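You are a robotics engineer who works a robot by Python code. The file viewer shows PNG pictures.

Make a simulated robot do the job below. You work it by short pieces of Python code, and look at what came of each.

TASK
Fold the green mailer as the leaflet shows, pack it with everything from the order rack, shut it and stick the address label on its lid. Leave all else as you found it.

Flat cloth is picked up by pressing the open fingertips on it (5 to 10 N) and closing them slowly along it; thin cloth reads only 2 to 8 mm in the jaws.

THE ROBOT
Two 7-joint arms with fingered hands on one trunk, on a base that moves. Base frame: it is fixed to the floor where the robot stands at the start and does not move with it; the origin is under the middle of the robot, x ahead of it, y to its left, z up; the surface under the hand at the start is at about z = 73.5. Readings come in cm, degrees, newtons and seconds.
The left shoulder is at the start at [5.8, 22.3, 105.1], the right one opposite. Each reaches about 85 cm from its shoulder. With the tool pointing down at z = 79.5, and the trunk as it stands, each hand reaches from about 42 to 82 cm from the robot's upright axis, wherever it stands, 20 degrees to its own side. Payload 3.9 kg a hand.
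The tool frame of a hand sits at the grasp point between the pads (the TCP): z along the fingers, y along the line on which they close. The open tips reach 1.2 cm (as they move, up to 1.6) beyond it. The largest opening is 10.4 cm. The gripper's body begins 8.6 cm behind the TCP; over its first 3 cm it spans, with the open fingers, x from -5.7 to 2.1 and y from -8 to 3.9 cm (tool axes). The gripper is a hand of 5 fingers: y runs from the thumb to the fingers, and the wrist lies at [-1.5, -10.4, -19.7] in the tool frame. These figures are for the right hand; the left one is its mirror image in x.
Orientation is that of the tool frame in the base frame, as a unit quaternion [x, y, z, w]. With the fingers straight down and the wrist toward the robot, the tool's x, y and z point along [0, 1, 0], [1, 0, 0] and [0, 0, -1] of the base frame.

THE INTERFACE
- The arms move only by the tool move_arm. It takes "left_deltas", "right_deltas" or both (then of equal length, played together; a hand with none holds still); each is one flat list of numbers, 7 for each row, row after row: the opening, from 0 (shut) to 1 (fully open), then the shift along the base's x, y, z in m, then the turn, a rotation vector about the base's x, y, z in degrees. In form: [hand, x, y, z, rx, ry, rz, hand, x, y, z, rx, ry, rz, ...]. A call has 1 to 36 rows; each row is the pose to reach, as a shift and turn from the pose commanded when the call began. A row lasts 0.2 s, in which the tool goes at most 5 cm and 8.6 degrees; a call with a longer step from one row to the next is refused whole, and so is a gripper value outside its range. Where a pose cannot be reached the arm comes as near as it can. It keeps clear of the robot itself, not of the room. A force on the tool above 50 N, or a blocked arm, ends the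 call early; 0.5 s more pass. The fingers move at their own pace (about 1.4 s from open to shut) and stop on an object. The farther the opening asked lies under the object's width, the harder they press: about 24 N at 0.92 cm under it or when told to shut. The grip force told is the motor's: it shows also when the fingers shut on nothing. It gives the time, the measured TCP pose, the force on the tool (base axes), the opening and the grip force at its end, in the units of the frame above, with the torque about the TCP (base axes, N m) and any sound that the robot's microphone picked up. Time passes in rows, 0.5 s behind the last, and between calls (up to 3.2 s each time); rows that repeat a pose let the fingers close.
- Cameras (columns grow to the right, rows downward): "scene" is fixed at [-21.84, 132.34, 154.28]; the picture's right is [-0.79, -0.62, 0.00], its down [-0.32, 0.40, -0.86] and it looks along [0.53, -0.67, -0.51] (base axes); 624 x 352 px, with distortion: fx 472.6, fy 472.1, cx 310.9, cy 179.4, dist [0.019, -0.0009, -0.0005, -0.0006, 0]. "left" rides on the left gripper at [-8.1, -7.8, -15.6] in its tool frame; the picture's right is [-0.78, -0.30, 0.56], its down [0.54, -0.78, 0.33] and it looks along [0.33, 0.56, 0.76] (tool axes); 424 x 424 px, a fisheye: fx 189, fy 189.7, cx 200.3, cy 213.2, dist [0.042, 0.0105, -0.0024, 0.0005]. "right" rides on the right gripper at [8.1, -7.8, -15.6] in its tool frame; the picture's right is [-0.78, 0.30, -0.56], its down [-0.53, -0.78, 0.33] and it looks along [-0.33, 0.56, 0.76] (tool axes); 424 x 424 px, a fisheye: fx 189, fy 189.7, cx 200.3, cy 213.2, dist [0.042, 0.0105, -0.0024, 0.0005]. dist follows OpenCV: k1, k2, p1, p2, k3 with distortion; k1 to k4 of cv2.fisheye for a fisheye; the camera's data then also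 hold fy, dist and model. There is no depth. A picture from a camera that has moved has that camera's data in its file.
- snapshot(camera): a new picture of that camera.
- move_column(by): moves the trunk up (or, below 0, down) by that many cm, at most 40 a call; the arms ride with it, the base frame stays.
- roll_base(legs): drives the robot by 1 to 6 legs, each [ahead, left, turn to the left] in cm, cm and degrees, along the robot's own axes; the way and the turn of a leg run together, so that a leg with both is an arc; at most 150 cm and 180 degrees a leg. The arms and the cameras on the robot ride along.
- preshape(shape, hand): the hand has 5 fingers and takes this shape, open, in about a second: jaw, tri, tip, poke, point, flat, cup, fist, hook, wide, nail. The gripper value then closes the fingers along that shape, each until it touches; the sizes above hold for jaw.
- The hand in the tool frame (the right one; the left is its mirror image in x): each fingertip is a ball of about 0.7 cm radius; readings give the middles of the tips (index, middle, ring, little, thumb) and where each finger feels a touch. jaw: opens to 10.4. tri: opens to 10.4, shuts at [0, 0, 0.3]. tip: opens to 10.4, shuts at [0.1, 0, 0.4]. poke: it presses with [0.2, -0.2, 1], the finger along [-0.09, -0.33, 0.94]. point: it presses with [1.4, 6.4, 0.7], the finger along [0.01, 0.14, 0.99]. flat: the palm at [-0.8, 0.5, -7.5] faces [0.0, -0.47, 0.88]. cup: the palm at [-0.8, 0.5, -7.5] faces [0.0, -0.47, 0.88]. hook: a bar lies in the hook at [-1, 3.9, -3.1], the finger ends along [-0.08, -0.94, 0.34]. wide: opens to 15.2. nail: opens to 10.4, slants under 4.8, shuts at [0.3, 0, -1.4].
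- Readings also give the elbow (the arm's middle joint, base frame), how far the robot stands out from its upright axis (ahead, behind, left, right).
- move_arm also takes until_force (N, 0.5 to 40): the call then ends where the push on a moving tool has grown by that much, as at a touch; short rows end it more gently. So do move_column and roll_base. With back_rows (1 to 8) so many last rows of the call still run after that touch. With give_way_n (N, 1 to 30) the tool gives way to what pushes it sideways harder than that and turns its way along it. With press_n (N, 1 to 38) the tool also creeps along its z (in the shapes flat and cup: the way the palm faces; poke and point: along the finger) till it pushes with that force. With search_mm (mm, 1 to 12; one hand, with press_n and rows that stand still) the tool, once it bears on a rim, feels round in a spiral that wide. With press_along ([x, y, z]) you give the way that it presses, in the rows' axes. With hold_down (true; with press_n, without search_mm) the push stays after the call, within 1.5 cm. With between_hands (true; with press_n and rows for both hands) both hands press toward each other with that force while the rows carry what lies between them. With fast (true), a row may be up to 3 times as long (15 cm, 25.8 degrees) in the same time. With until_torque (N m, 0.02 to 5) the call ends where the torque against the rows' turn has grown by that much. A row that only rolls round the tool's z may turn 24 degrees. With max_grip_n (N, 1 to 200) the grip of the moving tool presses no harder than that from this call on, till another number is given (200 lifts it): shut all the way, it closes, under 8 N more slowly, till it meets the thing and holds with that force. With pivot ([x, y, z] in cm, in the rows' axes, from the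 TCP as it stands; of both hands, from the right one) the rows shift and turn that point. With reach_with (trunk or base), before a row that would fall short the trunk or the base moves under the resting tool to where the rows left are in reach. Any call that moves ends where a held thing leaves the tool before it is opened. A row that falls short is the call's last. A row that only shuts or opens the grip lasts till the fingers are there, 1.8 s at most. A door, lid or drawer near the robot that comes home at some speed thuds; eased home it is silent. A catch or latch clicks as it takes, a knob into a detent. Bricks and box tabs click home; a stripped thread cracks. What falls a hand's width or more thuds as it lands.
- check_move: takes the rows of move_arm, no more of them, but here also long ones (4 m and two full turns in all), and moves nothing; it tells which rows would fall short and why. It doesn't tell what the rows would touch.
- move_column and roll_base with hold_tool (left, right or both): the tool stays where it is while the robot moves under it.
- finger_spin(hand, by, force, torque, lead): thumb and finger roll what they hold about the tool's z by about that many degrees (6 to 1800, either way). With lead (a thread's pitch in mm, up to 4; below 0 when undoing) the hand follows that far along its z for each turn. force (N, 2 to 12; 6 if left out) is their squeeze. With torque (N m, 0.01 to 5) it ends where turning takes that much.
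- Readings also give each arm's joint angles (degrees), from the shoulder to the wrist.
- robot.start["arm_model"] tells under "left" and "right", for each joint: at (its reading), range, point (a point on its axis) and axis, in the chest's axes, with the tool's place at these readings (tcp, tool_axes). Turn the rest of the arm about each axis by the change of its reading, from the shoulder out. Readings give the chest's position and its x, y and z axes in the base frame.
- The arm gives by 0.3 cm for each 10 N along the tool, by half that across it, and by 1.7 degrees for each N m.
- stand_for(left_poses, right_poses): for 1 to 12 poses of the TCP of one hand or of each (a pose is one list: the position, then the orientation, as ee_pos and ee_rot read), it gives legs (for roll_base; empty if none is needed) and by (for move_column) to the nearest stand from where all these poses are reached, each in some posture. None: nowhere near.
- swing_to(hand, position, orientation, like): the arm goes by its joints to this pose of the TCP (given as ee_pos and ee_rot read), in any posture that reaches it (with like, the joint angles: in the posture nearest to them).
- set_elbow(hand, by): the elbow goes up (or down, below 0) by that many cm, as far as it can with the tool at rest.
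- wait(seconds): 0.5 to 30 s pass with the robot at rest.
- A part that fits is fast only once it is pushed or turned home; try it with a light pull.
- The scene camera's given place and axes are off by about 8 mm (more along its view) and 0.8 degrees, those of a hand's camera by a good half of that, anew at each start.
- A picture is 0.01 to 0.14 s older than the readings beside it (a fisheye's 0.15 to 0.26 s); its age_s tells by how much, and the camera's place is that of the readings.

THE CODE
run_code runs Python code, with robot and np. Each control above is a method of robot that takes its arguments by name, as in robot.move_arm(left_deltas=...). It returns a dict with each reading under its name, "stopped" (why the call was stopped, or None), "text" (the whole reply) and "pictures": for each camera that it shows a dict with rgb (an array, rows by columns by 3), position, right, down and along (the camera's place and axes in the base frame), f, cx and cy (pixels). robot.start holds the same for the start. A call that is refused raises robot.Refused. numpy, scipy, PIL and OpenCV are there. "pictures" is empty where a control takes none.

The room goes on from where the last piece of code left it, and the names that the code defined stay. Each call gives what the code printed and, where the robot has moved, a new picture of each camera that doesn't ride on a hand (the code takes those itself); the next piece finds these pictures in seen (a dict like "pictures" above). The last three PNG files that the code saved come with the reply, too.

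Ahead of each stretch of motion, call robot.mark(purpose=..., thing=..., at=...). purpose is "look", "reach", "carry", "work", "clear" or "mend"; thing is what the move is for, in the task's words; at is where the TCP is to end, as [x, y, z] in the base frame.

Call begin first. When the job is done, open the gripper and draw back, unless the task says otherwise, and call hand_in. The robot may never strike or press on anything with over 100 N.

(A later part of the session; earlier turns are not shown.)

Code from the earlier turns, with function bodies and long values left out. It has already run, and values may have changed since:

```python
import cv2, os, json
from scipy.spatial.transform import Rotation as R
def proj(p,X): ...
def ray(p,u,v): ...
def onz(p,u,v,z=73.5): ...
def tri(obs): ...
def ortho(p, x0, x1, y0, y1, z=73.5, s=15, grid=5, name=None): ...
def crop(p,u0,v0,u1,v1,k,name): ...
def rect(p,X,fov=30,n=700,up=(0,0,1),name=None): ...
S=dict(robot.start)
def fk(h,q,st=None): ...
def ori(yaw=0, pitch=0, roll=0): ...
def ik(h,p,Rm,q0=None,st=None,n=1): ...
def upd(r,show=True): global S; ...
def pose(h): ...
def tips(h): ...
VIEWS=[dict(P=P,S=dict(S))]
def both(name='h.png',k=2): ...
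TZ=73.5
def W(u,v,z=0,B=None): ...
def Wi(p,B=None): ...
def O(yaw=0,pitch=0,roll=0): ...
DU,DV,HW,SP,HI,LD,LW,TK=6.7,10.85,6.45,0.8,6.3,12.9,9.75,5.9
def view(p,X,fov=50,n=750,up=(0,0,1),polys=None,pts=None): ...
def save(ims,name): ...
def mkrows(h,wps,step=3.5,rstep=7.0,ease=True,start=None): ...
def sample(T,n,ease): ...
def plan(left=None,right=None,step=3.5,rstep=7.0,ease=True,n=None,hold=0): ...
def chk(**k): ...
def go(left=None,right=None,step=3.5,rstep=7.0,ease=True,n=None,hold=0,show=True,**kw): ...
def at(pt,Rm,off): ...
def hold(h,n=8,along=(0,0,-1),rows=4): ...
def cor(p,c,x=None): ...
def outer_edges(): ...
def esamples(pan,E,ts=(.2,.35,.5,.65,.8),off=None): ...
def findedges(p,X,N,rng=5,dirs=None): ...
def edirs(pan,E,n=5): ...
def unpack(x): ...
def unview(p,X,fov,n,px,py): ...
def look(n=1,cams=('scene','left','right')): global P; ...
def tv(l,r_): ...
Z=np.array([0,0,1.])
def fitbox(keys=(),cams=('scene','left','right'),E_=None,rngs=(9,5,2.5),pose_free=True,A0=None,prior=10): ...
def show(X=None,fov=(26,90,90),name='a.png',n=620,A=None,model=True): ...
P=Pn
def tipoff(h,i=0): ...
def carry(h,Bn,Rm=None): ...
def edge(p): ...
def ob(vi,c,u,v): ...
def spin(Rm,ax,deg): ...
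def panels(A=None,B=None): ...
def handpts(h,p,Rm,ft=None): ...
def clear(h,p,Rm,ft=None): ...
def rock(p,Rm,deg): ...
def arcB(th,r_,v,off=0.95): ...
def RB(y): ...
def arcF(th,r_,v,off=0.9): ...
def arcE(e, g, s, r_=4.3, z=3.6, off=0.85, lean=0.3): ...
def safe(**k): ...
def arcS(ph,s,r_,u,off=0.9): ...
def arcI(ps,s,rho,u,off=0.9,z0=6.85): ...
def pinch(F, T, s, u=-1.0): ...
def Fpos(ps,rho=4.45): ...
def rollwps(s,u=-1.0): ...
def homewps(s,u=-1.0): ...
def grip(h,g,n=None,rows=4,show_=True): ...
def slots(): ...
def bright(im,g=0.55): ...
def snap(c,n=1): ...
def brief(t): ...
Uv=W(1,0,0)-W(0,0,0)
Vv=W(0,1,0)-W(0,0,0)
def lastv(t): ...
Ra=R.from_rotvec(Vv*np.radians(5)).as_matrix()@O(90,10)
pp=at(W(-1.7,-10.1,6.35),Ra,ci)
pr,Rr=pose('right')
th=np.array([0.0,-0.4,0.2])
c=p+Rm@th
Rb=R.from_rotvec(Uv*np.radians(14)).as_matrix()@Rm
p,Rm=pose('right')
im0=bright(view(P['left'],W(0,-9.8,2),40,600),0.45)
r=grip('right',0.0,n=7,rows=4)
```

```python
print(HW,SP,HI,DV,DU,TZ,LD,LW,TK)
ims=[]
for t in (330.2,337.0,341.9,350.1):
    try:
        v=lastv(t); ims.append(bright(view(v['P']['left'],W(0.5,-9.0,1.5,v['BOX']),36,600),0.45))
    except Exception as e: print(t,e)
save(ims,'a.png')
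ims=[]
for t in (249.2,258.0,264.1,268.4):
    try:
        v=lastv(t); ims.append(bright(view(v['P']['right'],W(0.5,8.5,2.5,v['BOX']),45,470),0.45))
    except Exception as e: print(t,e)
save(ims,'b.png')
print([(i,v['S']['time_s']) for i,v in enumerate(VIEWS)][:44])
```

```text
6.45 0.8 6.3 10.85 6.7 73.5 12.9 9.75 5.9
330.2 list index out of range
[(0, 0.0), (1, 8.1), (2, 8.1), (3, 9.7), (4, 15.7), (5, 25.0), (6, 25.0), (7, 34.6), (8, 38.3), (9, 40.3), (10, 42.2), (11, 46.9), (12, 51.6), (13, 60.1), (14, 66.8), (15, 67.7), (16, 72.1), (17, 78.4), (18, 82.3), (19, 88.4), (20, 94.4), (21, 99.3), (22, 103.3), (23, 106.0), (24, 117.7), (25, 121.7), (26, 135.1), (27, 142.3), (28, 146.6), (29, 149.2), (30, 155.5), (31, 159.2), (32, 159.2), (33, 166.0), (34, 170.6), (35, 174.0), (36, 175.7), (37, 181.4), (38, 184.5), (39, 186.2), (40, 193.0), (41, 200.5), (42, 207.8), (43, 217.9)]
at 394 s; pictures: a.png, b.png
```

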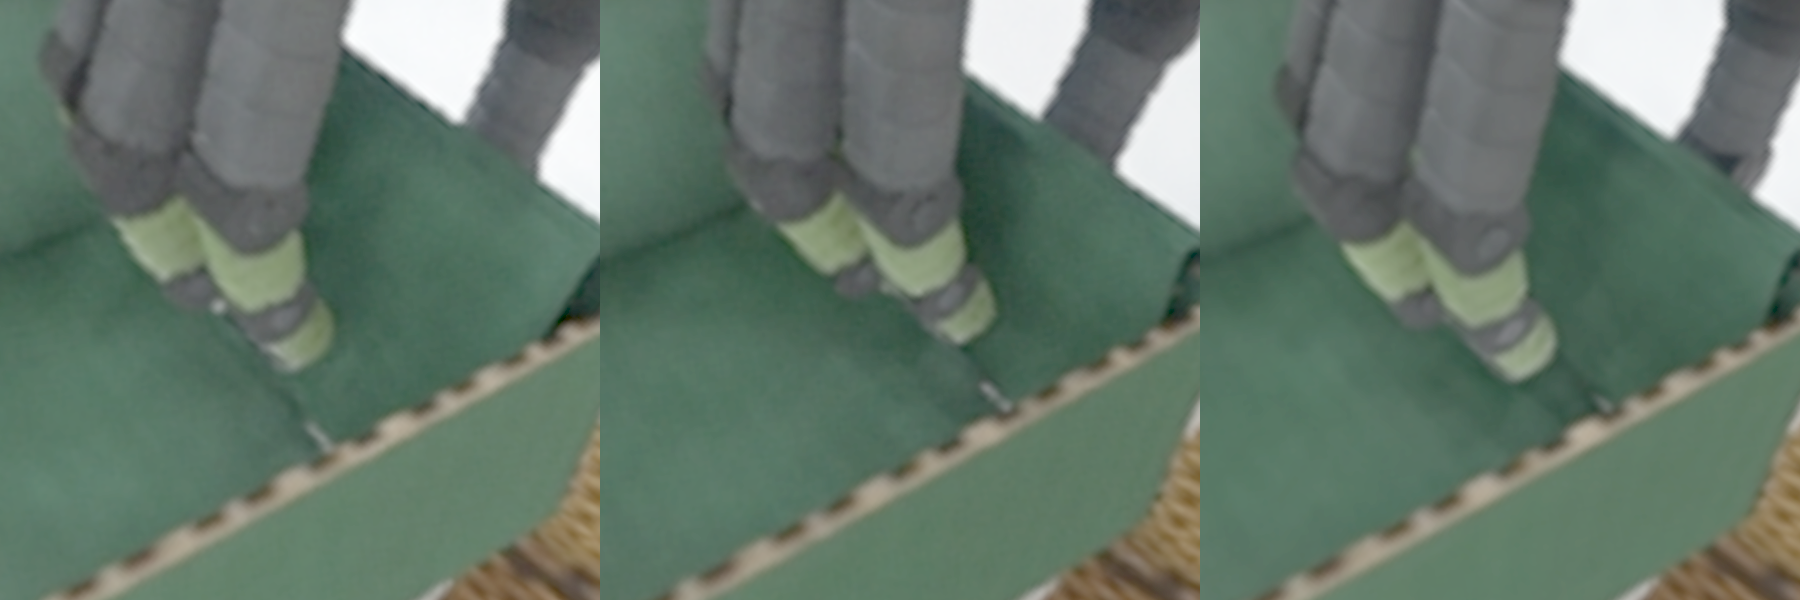

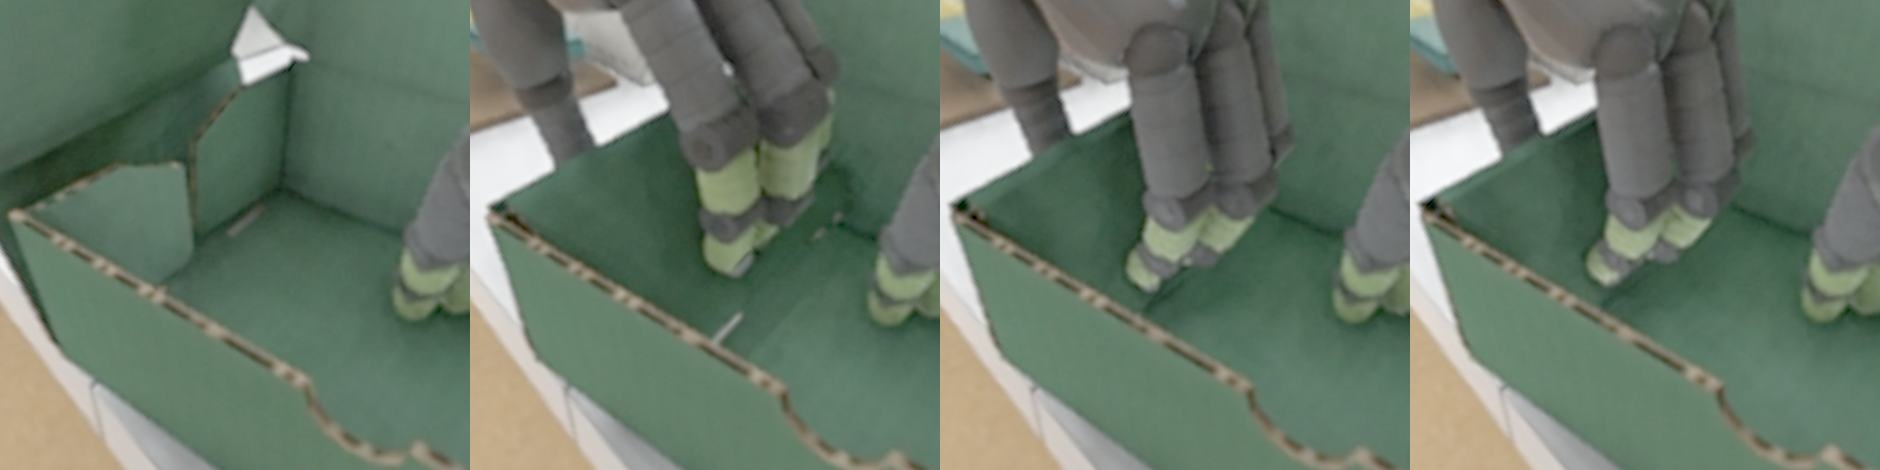

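```python
ims=[]
for t,c,X,f in ((224.5,'left',(0,24.3,0.3),40),(235.5,'left',(0,21,8),60),(320.8,'right',(0,-23,5),60),(325.4,'right',(0,-12,13),70)):
    v=lastv(t); ims.append(bright(view(v['P'][c],W(*X,v['BOX']),f,470),0.6))
save(ims,'a.png')
ims=[]
for t,c,X,f in ((328.9,'right',(0,-10,12),70),(328.9,'left',(0,-10,12),50),(249.2,'left',(0,10,12),70),(249.2,'right',(0,8,11),50)):
    v=lastv(t); ims.append(bright(view(v['P'][c],W(*X,v['BOX']),f,470),0.6))
save(ims,'b.png')
ims=[]
for i in (1,3,4):
    v=VIEWS[i]; print(v['BOX']); ims+= [v['P']['left']['rgb'],v['P']['right']['rgb']]
save([np.concatenate(ims[0::2],1).astype(np.uint8)],'c.png')
```

```text
Traceback (most recent call last):
  File "code104", line 11, in <module>
    v=VIEWS[i]; print(v['BOX']); ims+= [v['P']['left']['rgb'],v['P']['right']['rgb']]
                      ~^^^^^^^
KeyError: 'BOX'
at 394 s; pictures: a.png, b.png
```

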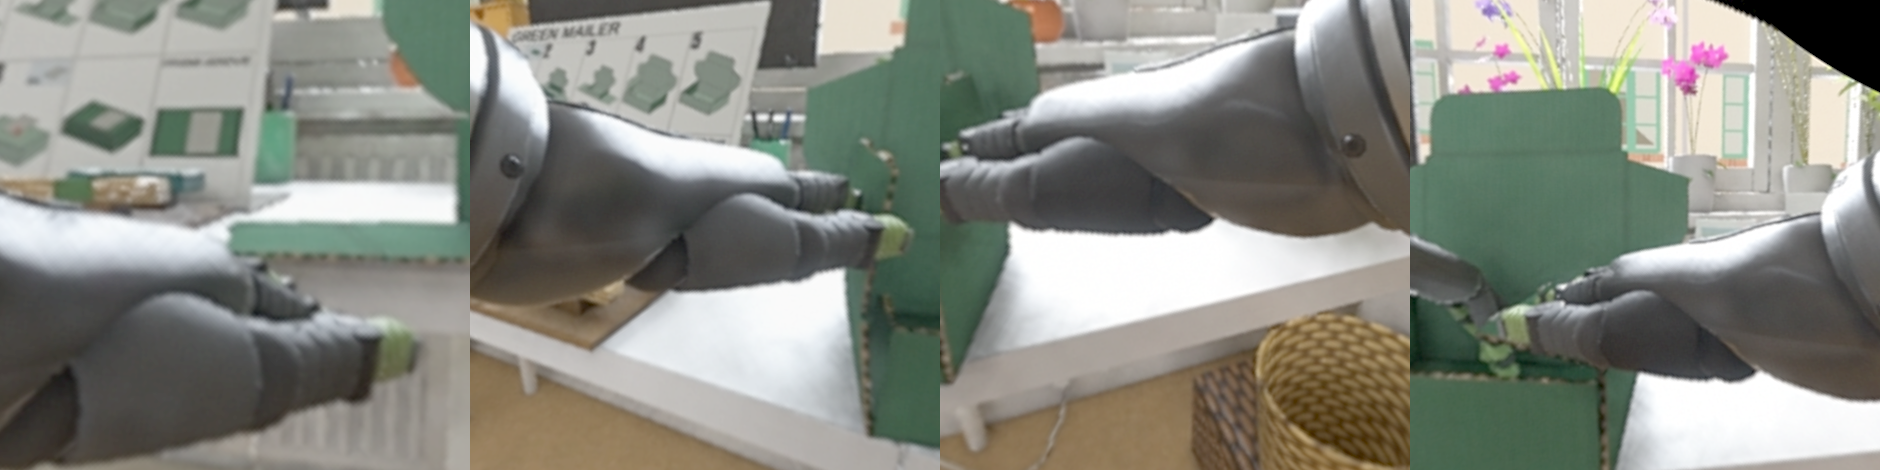

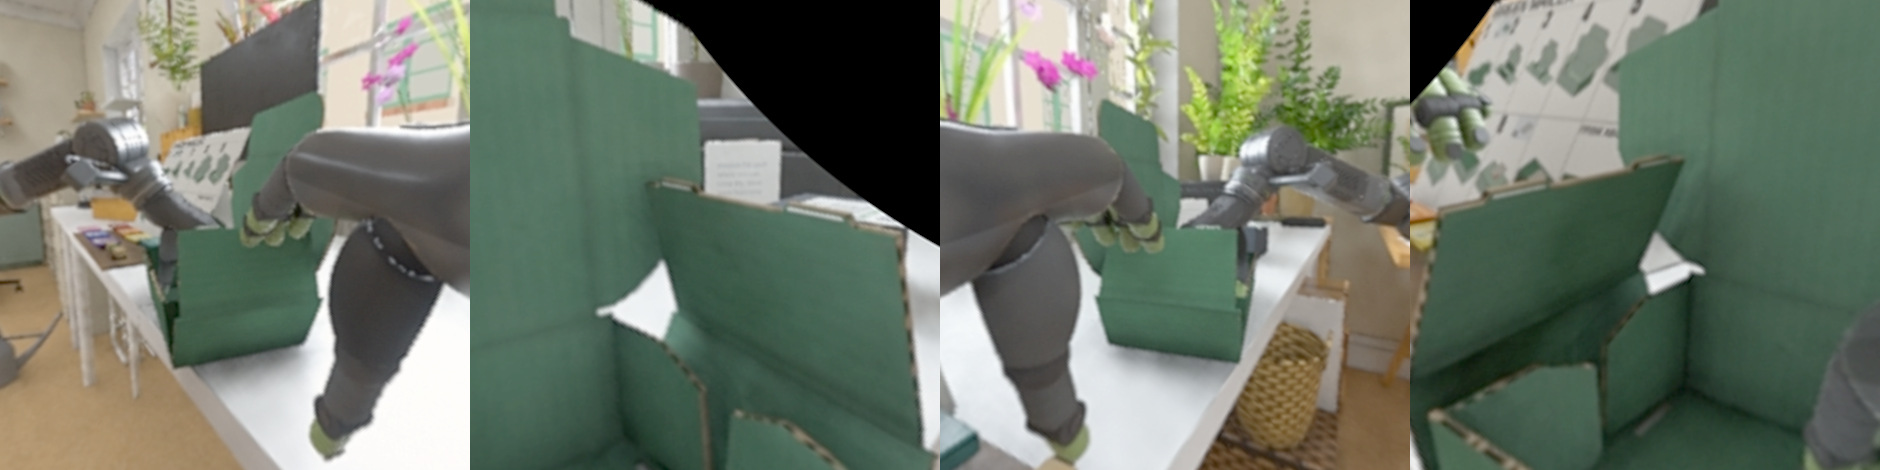

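```python
v=lastv(328.9); p=v['P']['left']
X=W(0,-10,12,v['BOX'])
d=unview(p,X,50,470,290,205); print(d)
def viewdir(p,px,py,X,fov,n):
    u,vv=unview(p,X,fov,n,px,py)[-2:]
    return np.array(p['position'])+ray(p,u,vv)*20
Xc=viewdir(p,290,205,X,50,470)
a=bright(view(p,Xc,28,900),0.55)
v2=lastv(249.2); p2=v2['P']['right']; X2=W(0,8,11,v2['BOX'])
b=bright(view(p2,viewdir(p2,150,185,X2,50,470),30,900),0.55)
save([a,b],'a.png')
v=lastv(328.9); p=v['P']['right']; a=bright(view(p,W(0,-10,12,v['BOX']),35,900),0.55)
v=lastv(258.0); b=bright(view(v['P']['right'],W(0.5,6.5,1.5,v['BOX']),28,900),0.45)
save([a,b],'b.png')
```

```text
[201.17  28.54]
at 394 s; pictures: a.png, b.png
```

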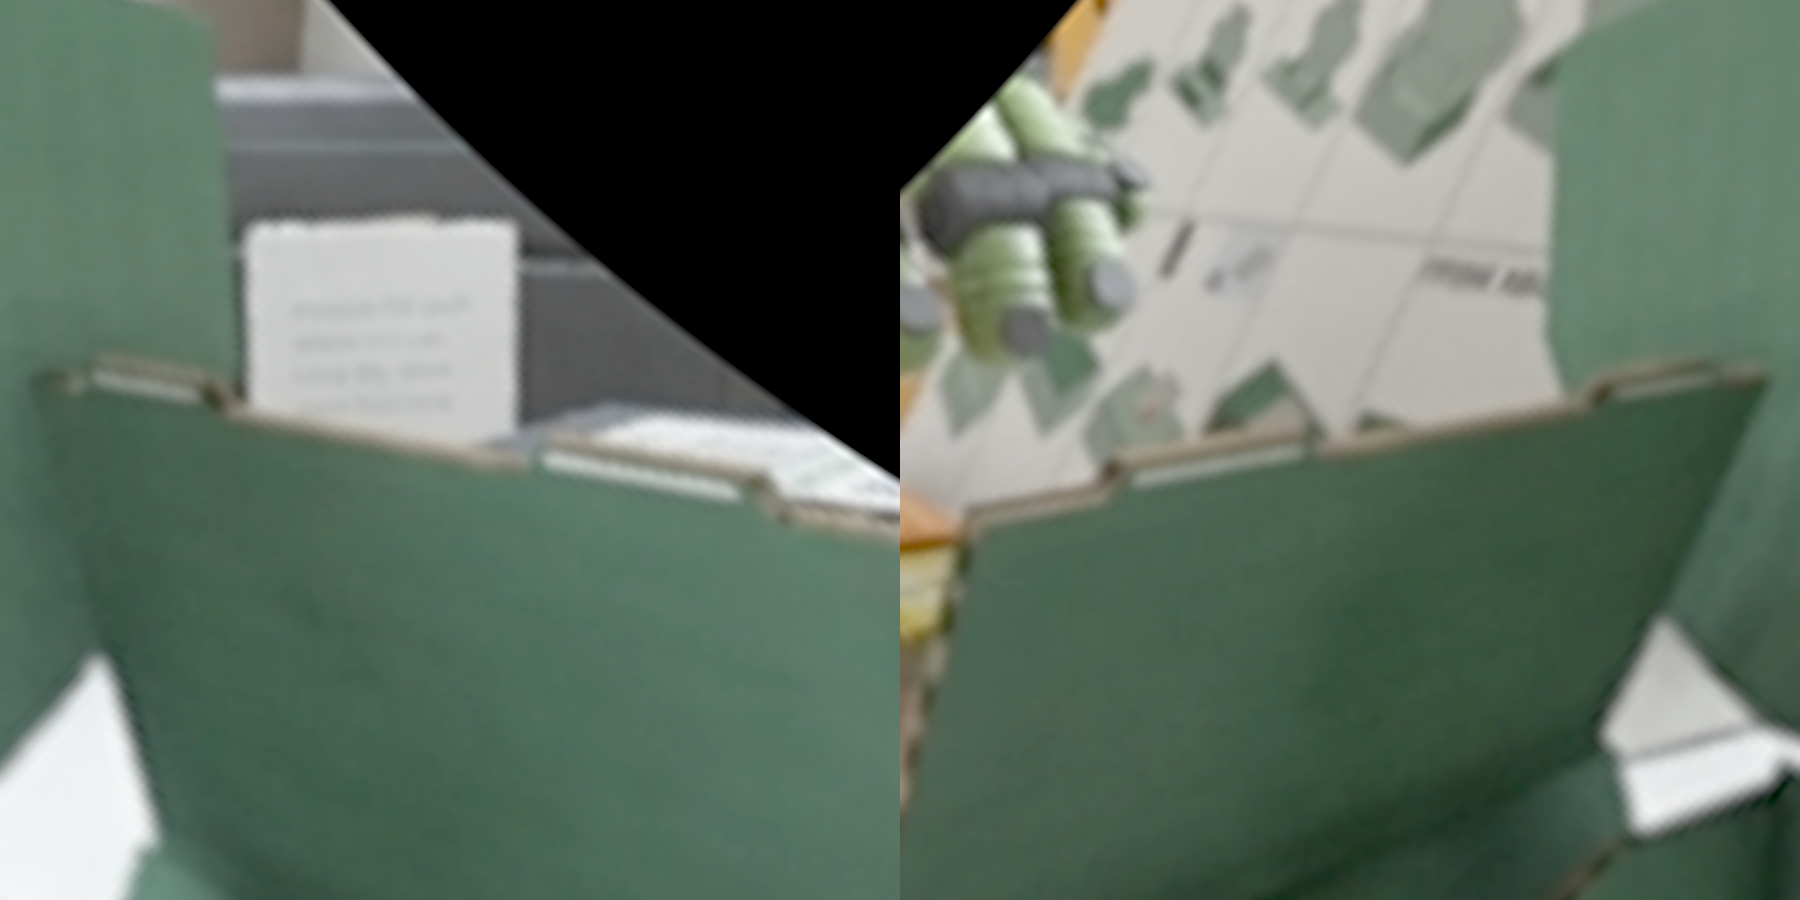

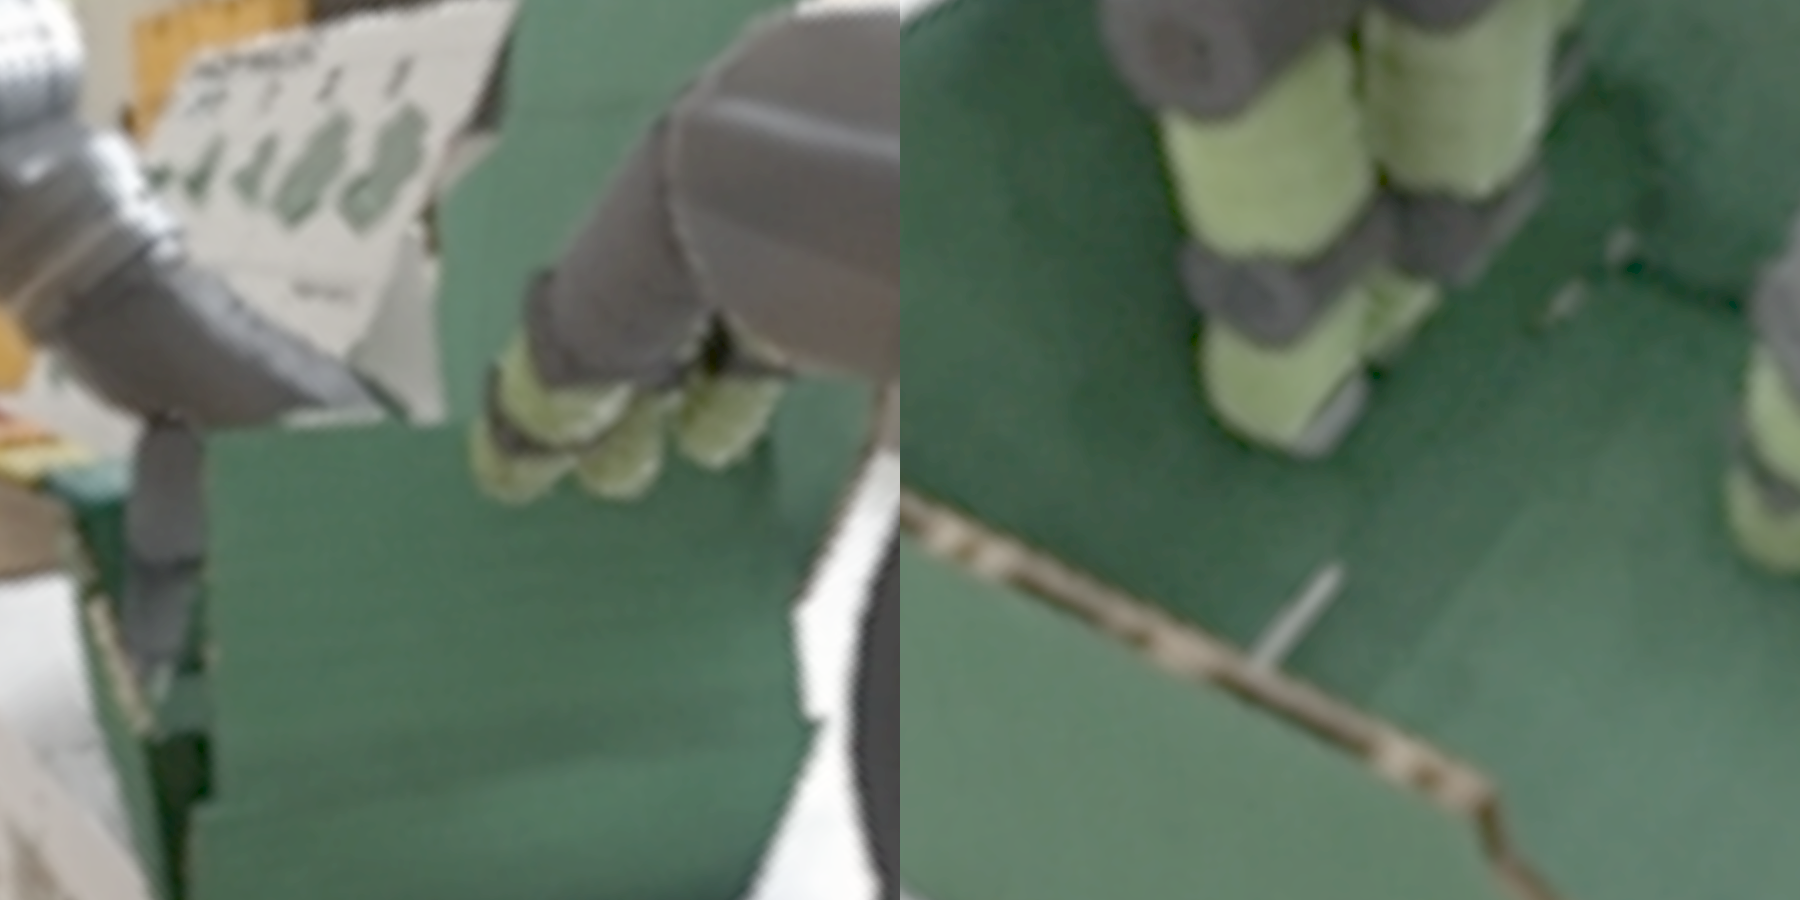

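```python
X=W(1.0,-9.8,0.5)
def vw(t):
    v=lastv(t); im=bright(view(v['P']['left'],X,26,620),0.45).copy()
    im=np.ascontiguousarray(im)
    for k in range(0,620,100):
        for j in range(0,620,100): cv2.circle(im,(k,j),2,(255,0,0),-1)
    return im
save([vw(t) for t in (320.8,325.4,328.9)],'a.png')
save([vw(t) for t in (341.9,366.6,376.5)],'b.png')
save([vw(t) for t in (389.0,391.7,393.7)],'c.png')
```

```text
at 394 s; pictures: a.png, b.png, c.png
```

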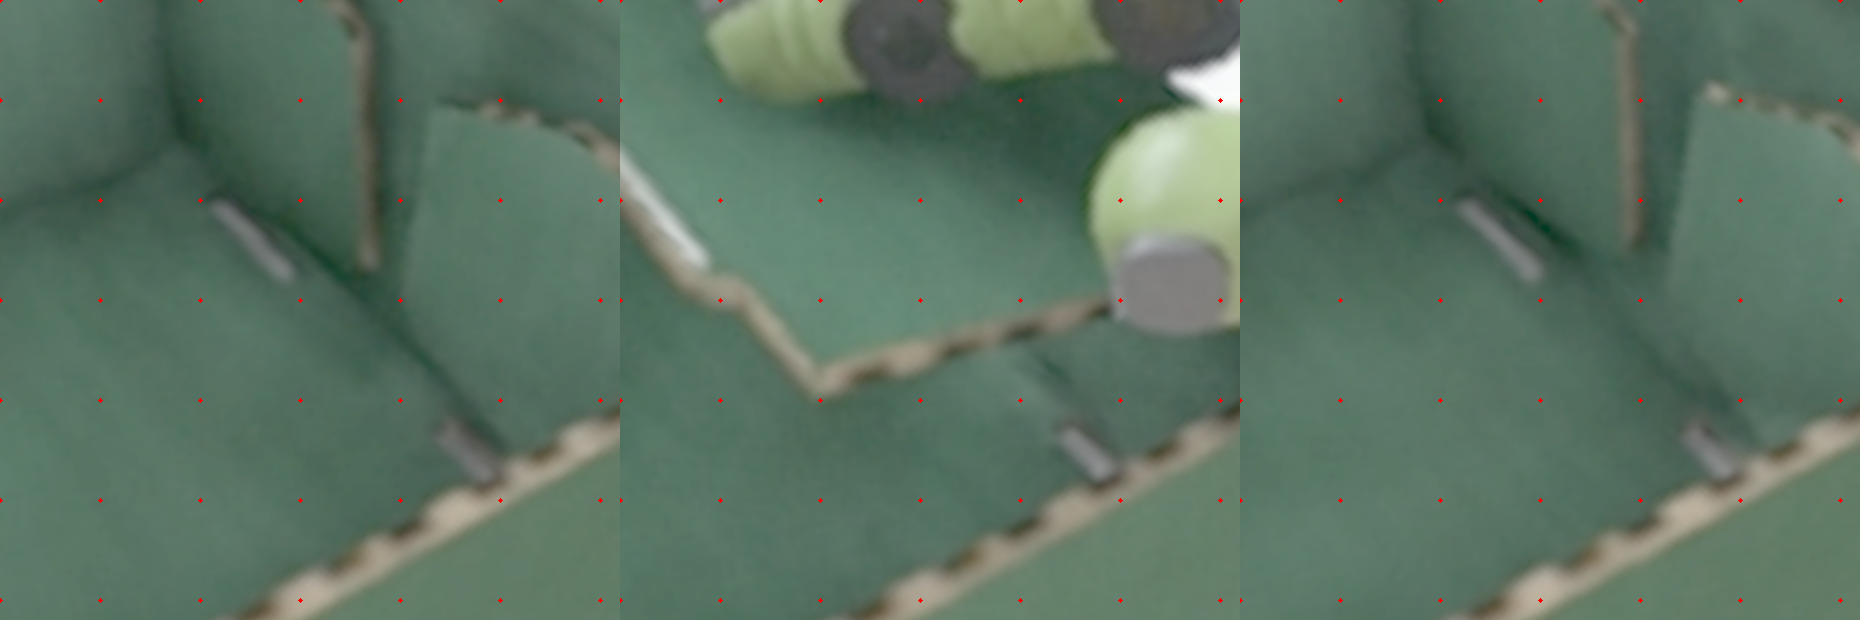

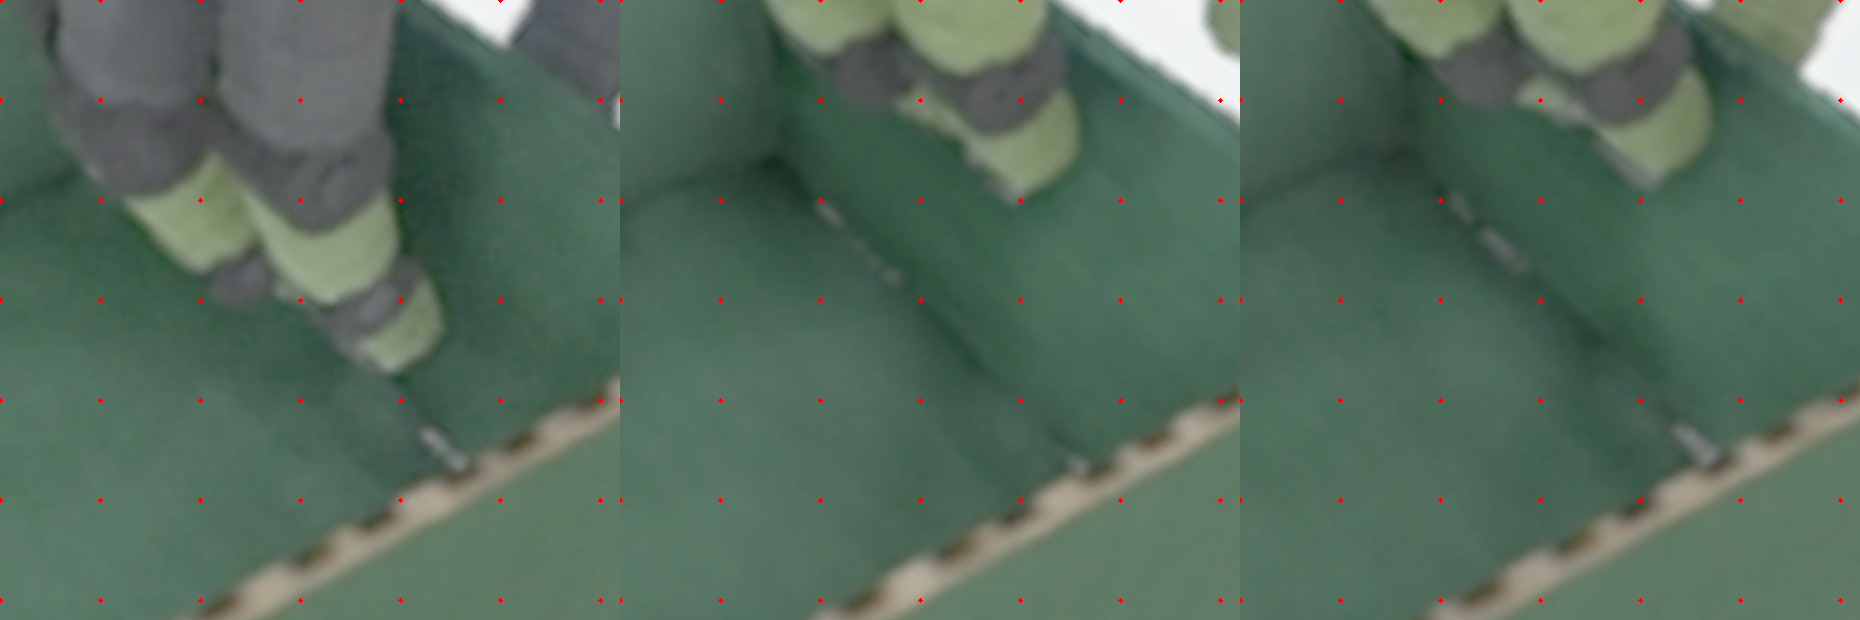

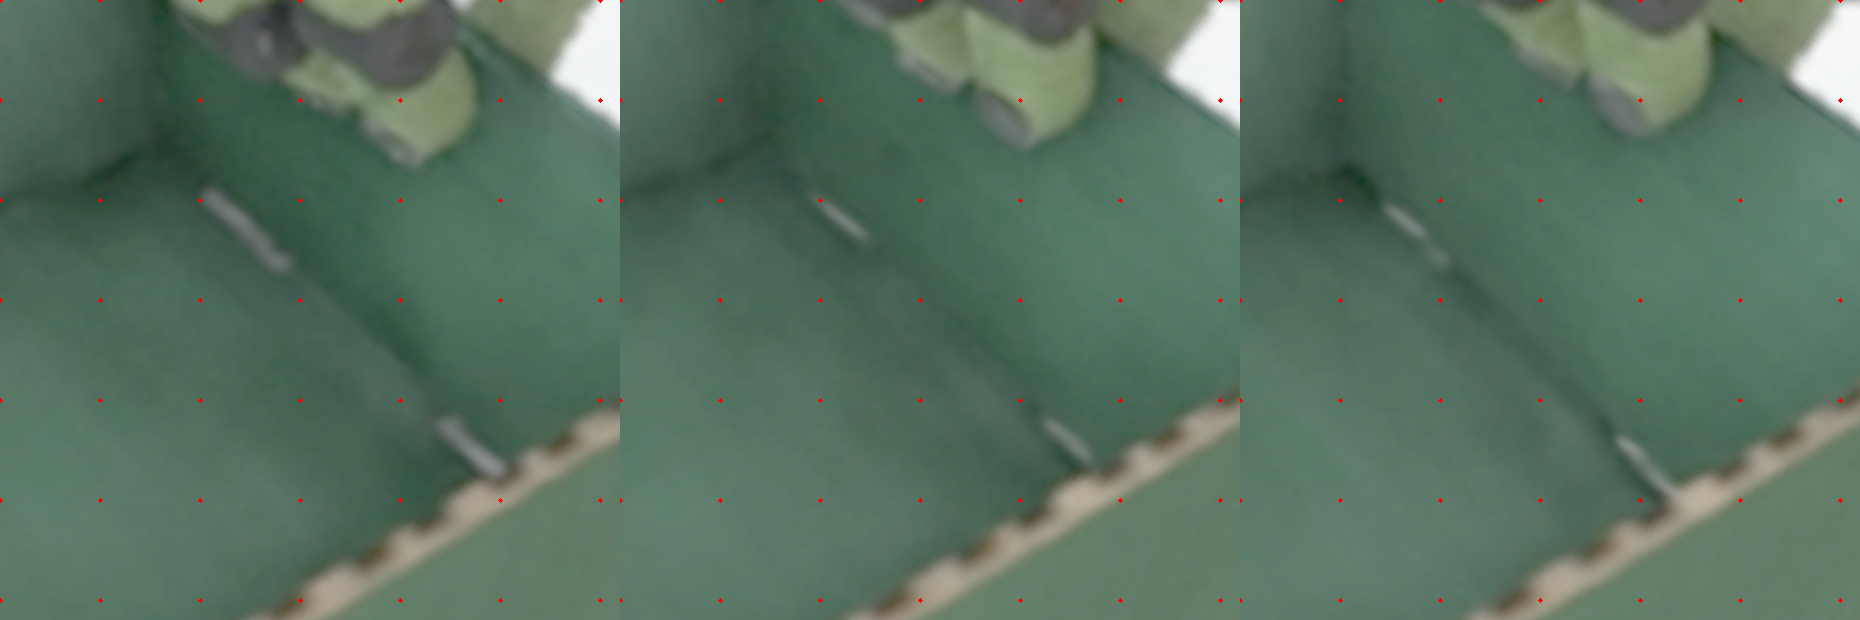

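```python
pr,Rr=pose('right')
Ra=O(90,4); pa=W(-1.0,-10.15,2.75)
robot.mark(purpose='work',thing='right side wall of the green mailer',at=[float(x) for x in pa])
r=safe(right=[(pr+0.1*Vv,Rr,0.18),(W(-1.0,-10.25,5.4),O(90,14),0.3),(pa,Ra,0.3)],step=2.0,rstep=6,max_grip_n=24)
look(3)
X=W(1.0,-9.8,0.5)
save([vw(S['time_s']),bright(view(P['left'],W(0,-9.8,2),40,620),0.45)],'a.png')
```

```text
t 395.5 stopped: None
  left [45.69 33.92 75.03] F [-0.2, -0.7, 7.5] w 5.13 g 0.0 jaw q [38, 27, -51, 108, 32, -70, 11]
  right [42.73 20.42 76.19] F [-0.1, -0.3, 0.1] w 3.17 g 0.0 jaw q [39, 36, -46, 104, 71, -67, -33]
  extra {'left_still pressing with': 6, 'left_touch': [[-1.02, 3.42, 1.18], None, None, None, [-0.38, -3.77, 1.22]], "right joints allow a turn about the tool's z of": [130.0, -160.0]}
at 396 s; pictures: scene, a.png
```

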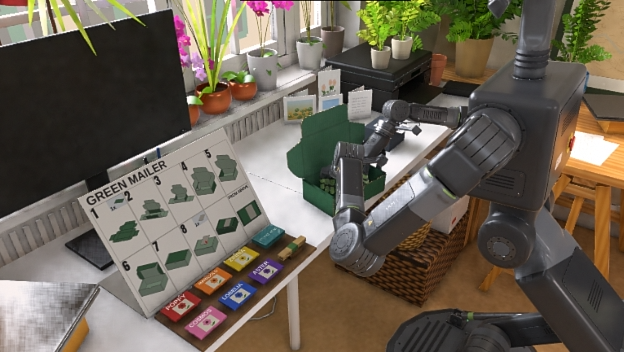

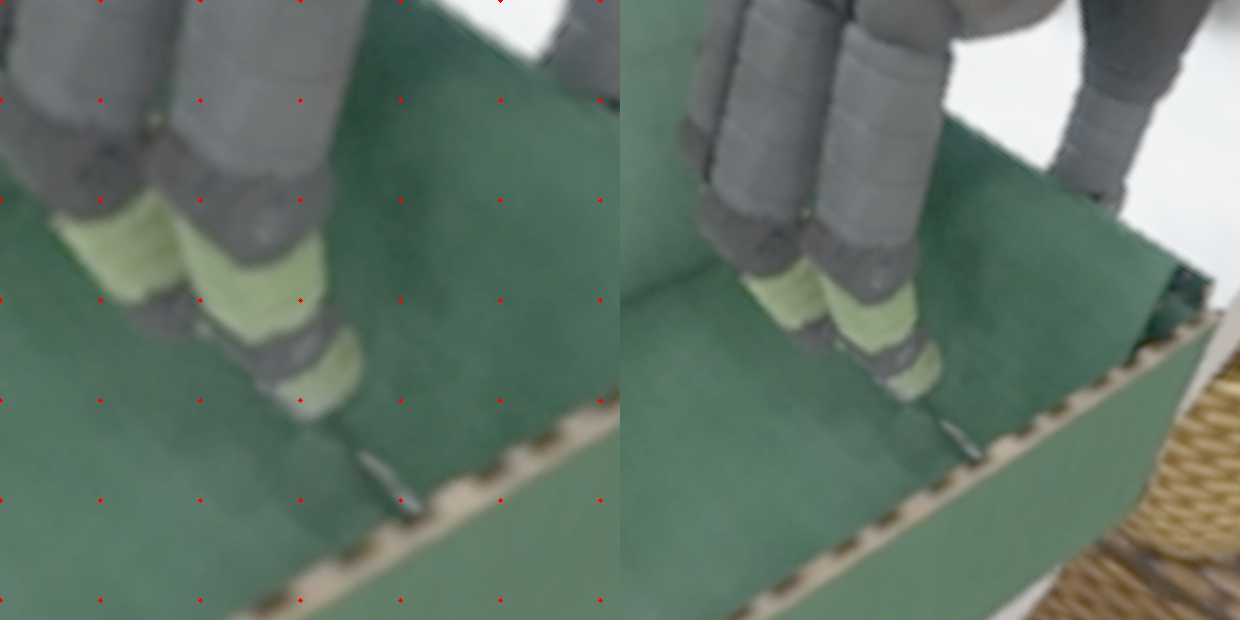

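```python
r=safe(right=[(W(-1.0,-10.2,2.7),O(90,3),0.18),(W(-1.0,-10.35,2.62),O(90,-1),0.11),(W(-1.0,-10.5,2.55),O(90,-5),0.04)],n=12,ease=False,hold=2)
look(3)
p,Rm=pose('right')
print([np.round(Wi(p+Rm@np.array(t)),2) for t in r.get('right_touch',[]) if t])
save([vw(S['time_s']),bright(view(P['left'],W(0,-9.8,2),40,620),0.45),bright(view(P['right'],W(-4,-10,5),45,620),0.45)],'a.png')
```

```text
t 398.8 stopped: None
  left [45.61 33.99 75.03] F [-0.7, -1.0, 4.8] w 5.13 g 0.2 jaw q [39, 27, -51, 108, 32, -70, 11]
  right [42.73 20.3  76.1 ] F [1.6, 2.4, 3.1] w 1.01 g 16.2 jaw q [44, 34, -50, 104, 66, -74, -28]
  extra {'left_mean force': [-0.24, 0.03, 6.98], 'left_still pressing with': 6, 'left_touch': [None, None, None, None, [-0.47, -3.74, 1.19]], 'right_mean force': [1.19, 1.41, 2.81], 'right_touch': [[0.54, 0.7, 0.44], [-1.02, 0.57, 0.31], [-2.66, 0.55, 0.08], None, [0.1, -0.31, 0.16]], "right joints allow a turn about the tool's z of": [120.0, -160.0]}
[array([-1.56, -9.68,  2.1 ]), array([-0.  , -9.79,  2.25]), array([ 1.64, -9.78,  2.49]), array([ -1.12, -10.66,   2.47])]
at 399 s; pictures: scene, a.png
```

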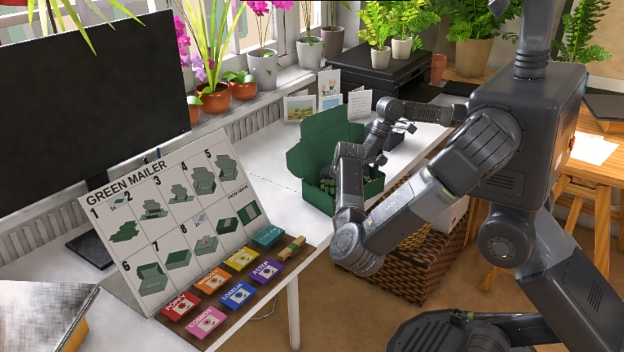

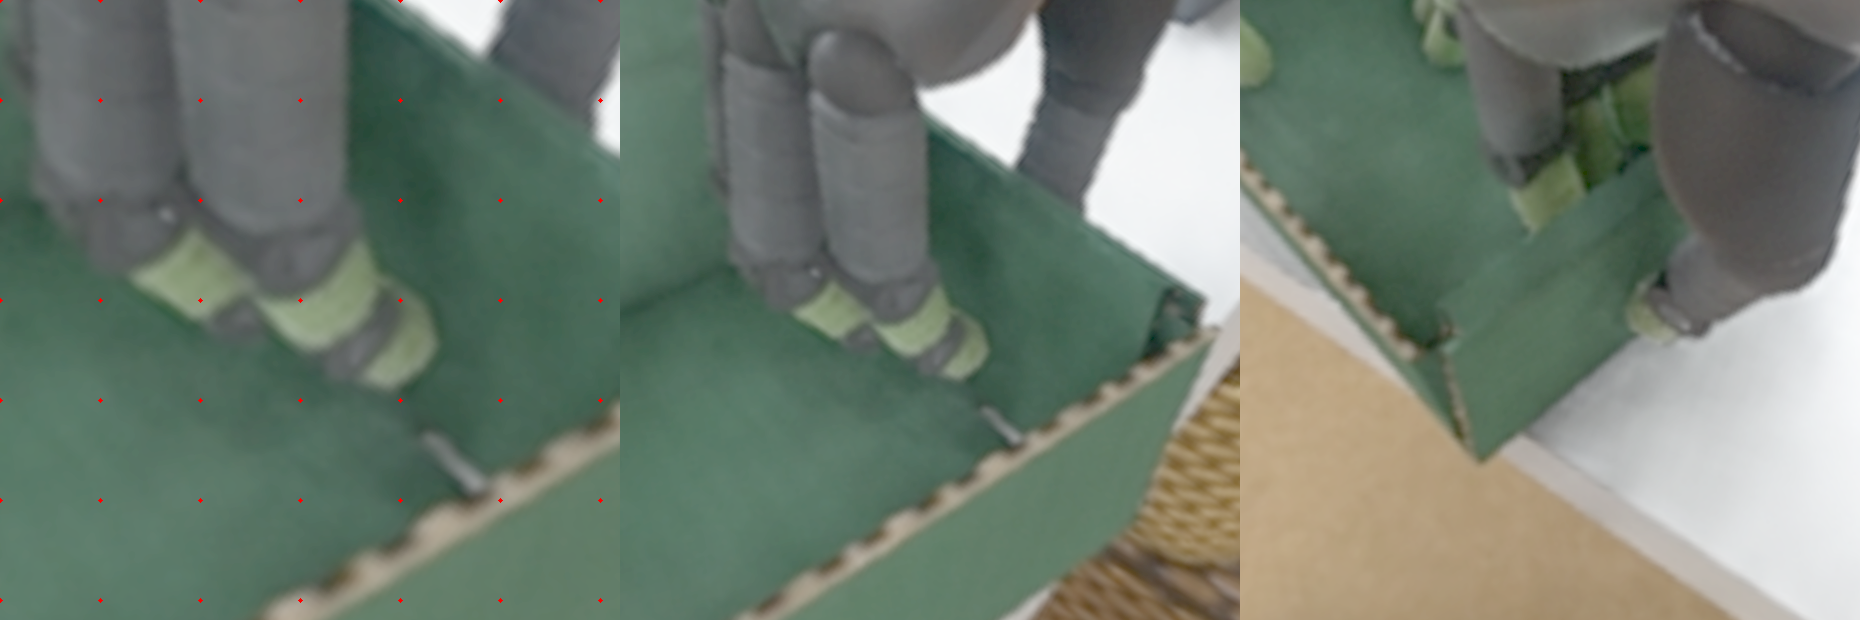

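```python
p,Rm=pose('right')
r=safe(right=[(p-0.1*Z,O(90,-8),0.09),(p-0.2*Z,O(90,-9),0.14),(p-0.1*Z,O(90,-6),0.26)],n=14,ease=False,hold=2)
look(3)
save([vw(S['time_s']),bright(view(P['left'],W(0,-9.8,2),40,620),0.45),bright(view(P['right'],W(-4,-10,5),45,620),0.45)],'a.png')
```

```text
t 403.0 stopped: None
  left [45.65 33.95 75.03] F [-1.3, -0.4, 5.1] w 5.17 g 0.1 jaw q [38, 27, -51, 108, 32, -70, 11]
  right [42.67 20.15 75.81] F [0.2, 0.2, -0.3] w 2.72 g 0.1 jaw q [45, 33, -51, 103, 64, -76, -26]
  extra {'left_mean force': [0.48, 0.49, 5.54], 'left_still pressing with': 6, 'left_touch': [[-1.01, 3.5, 1.19], None, None, None, [-0.44, -3.8, 1.23]], 'right_mean force': [0.26, 0.48, 0.02], "right joints allow a turn about the tool's z of": [120.0, -160.0]}
at 403 s; pictures: scene, a.png
```

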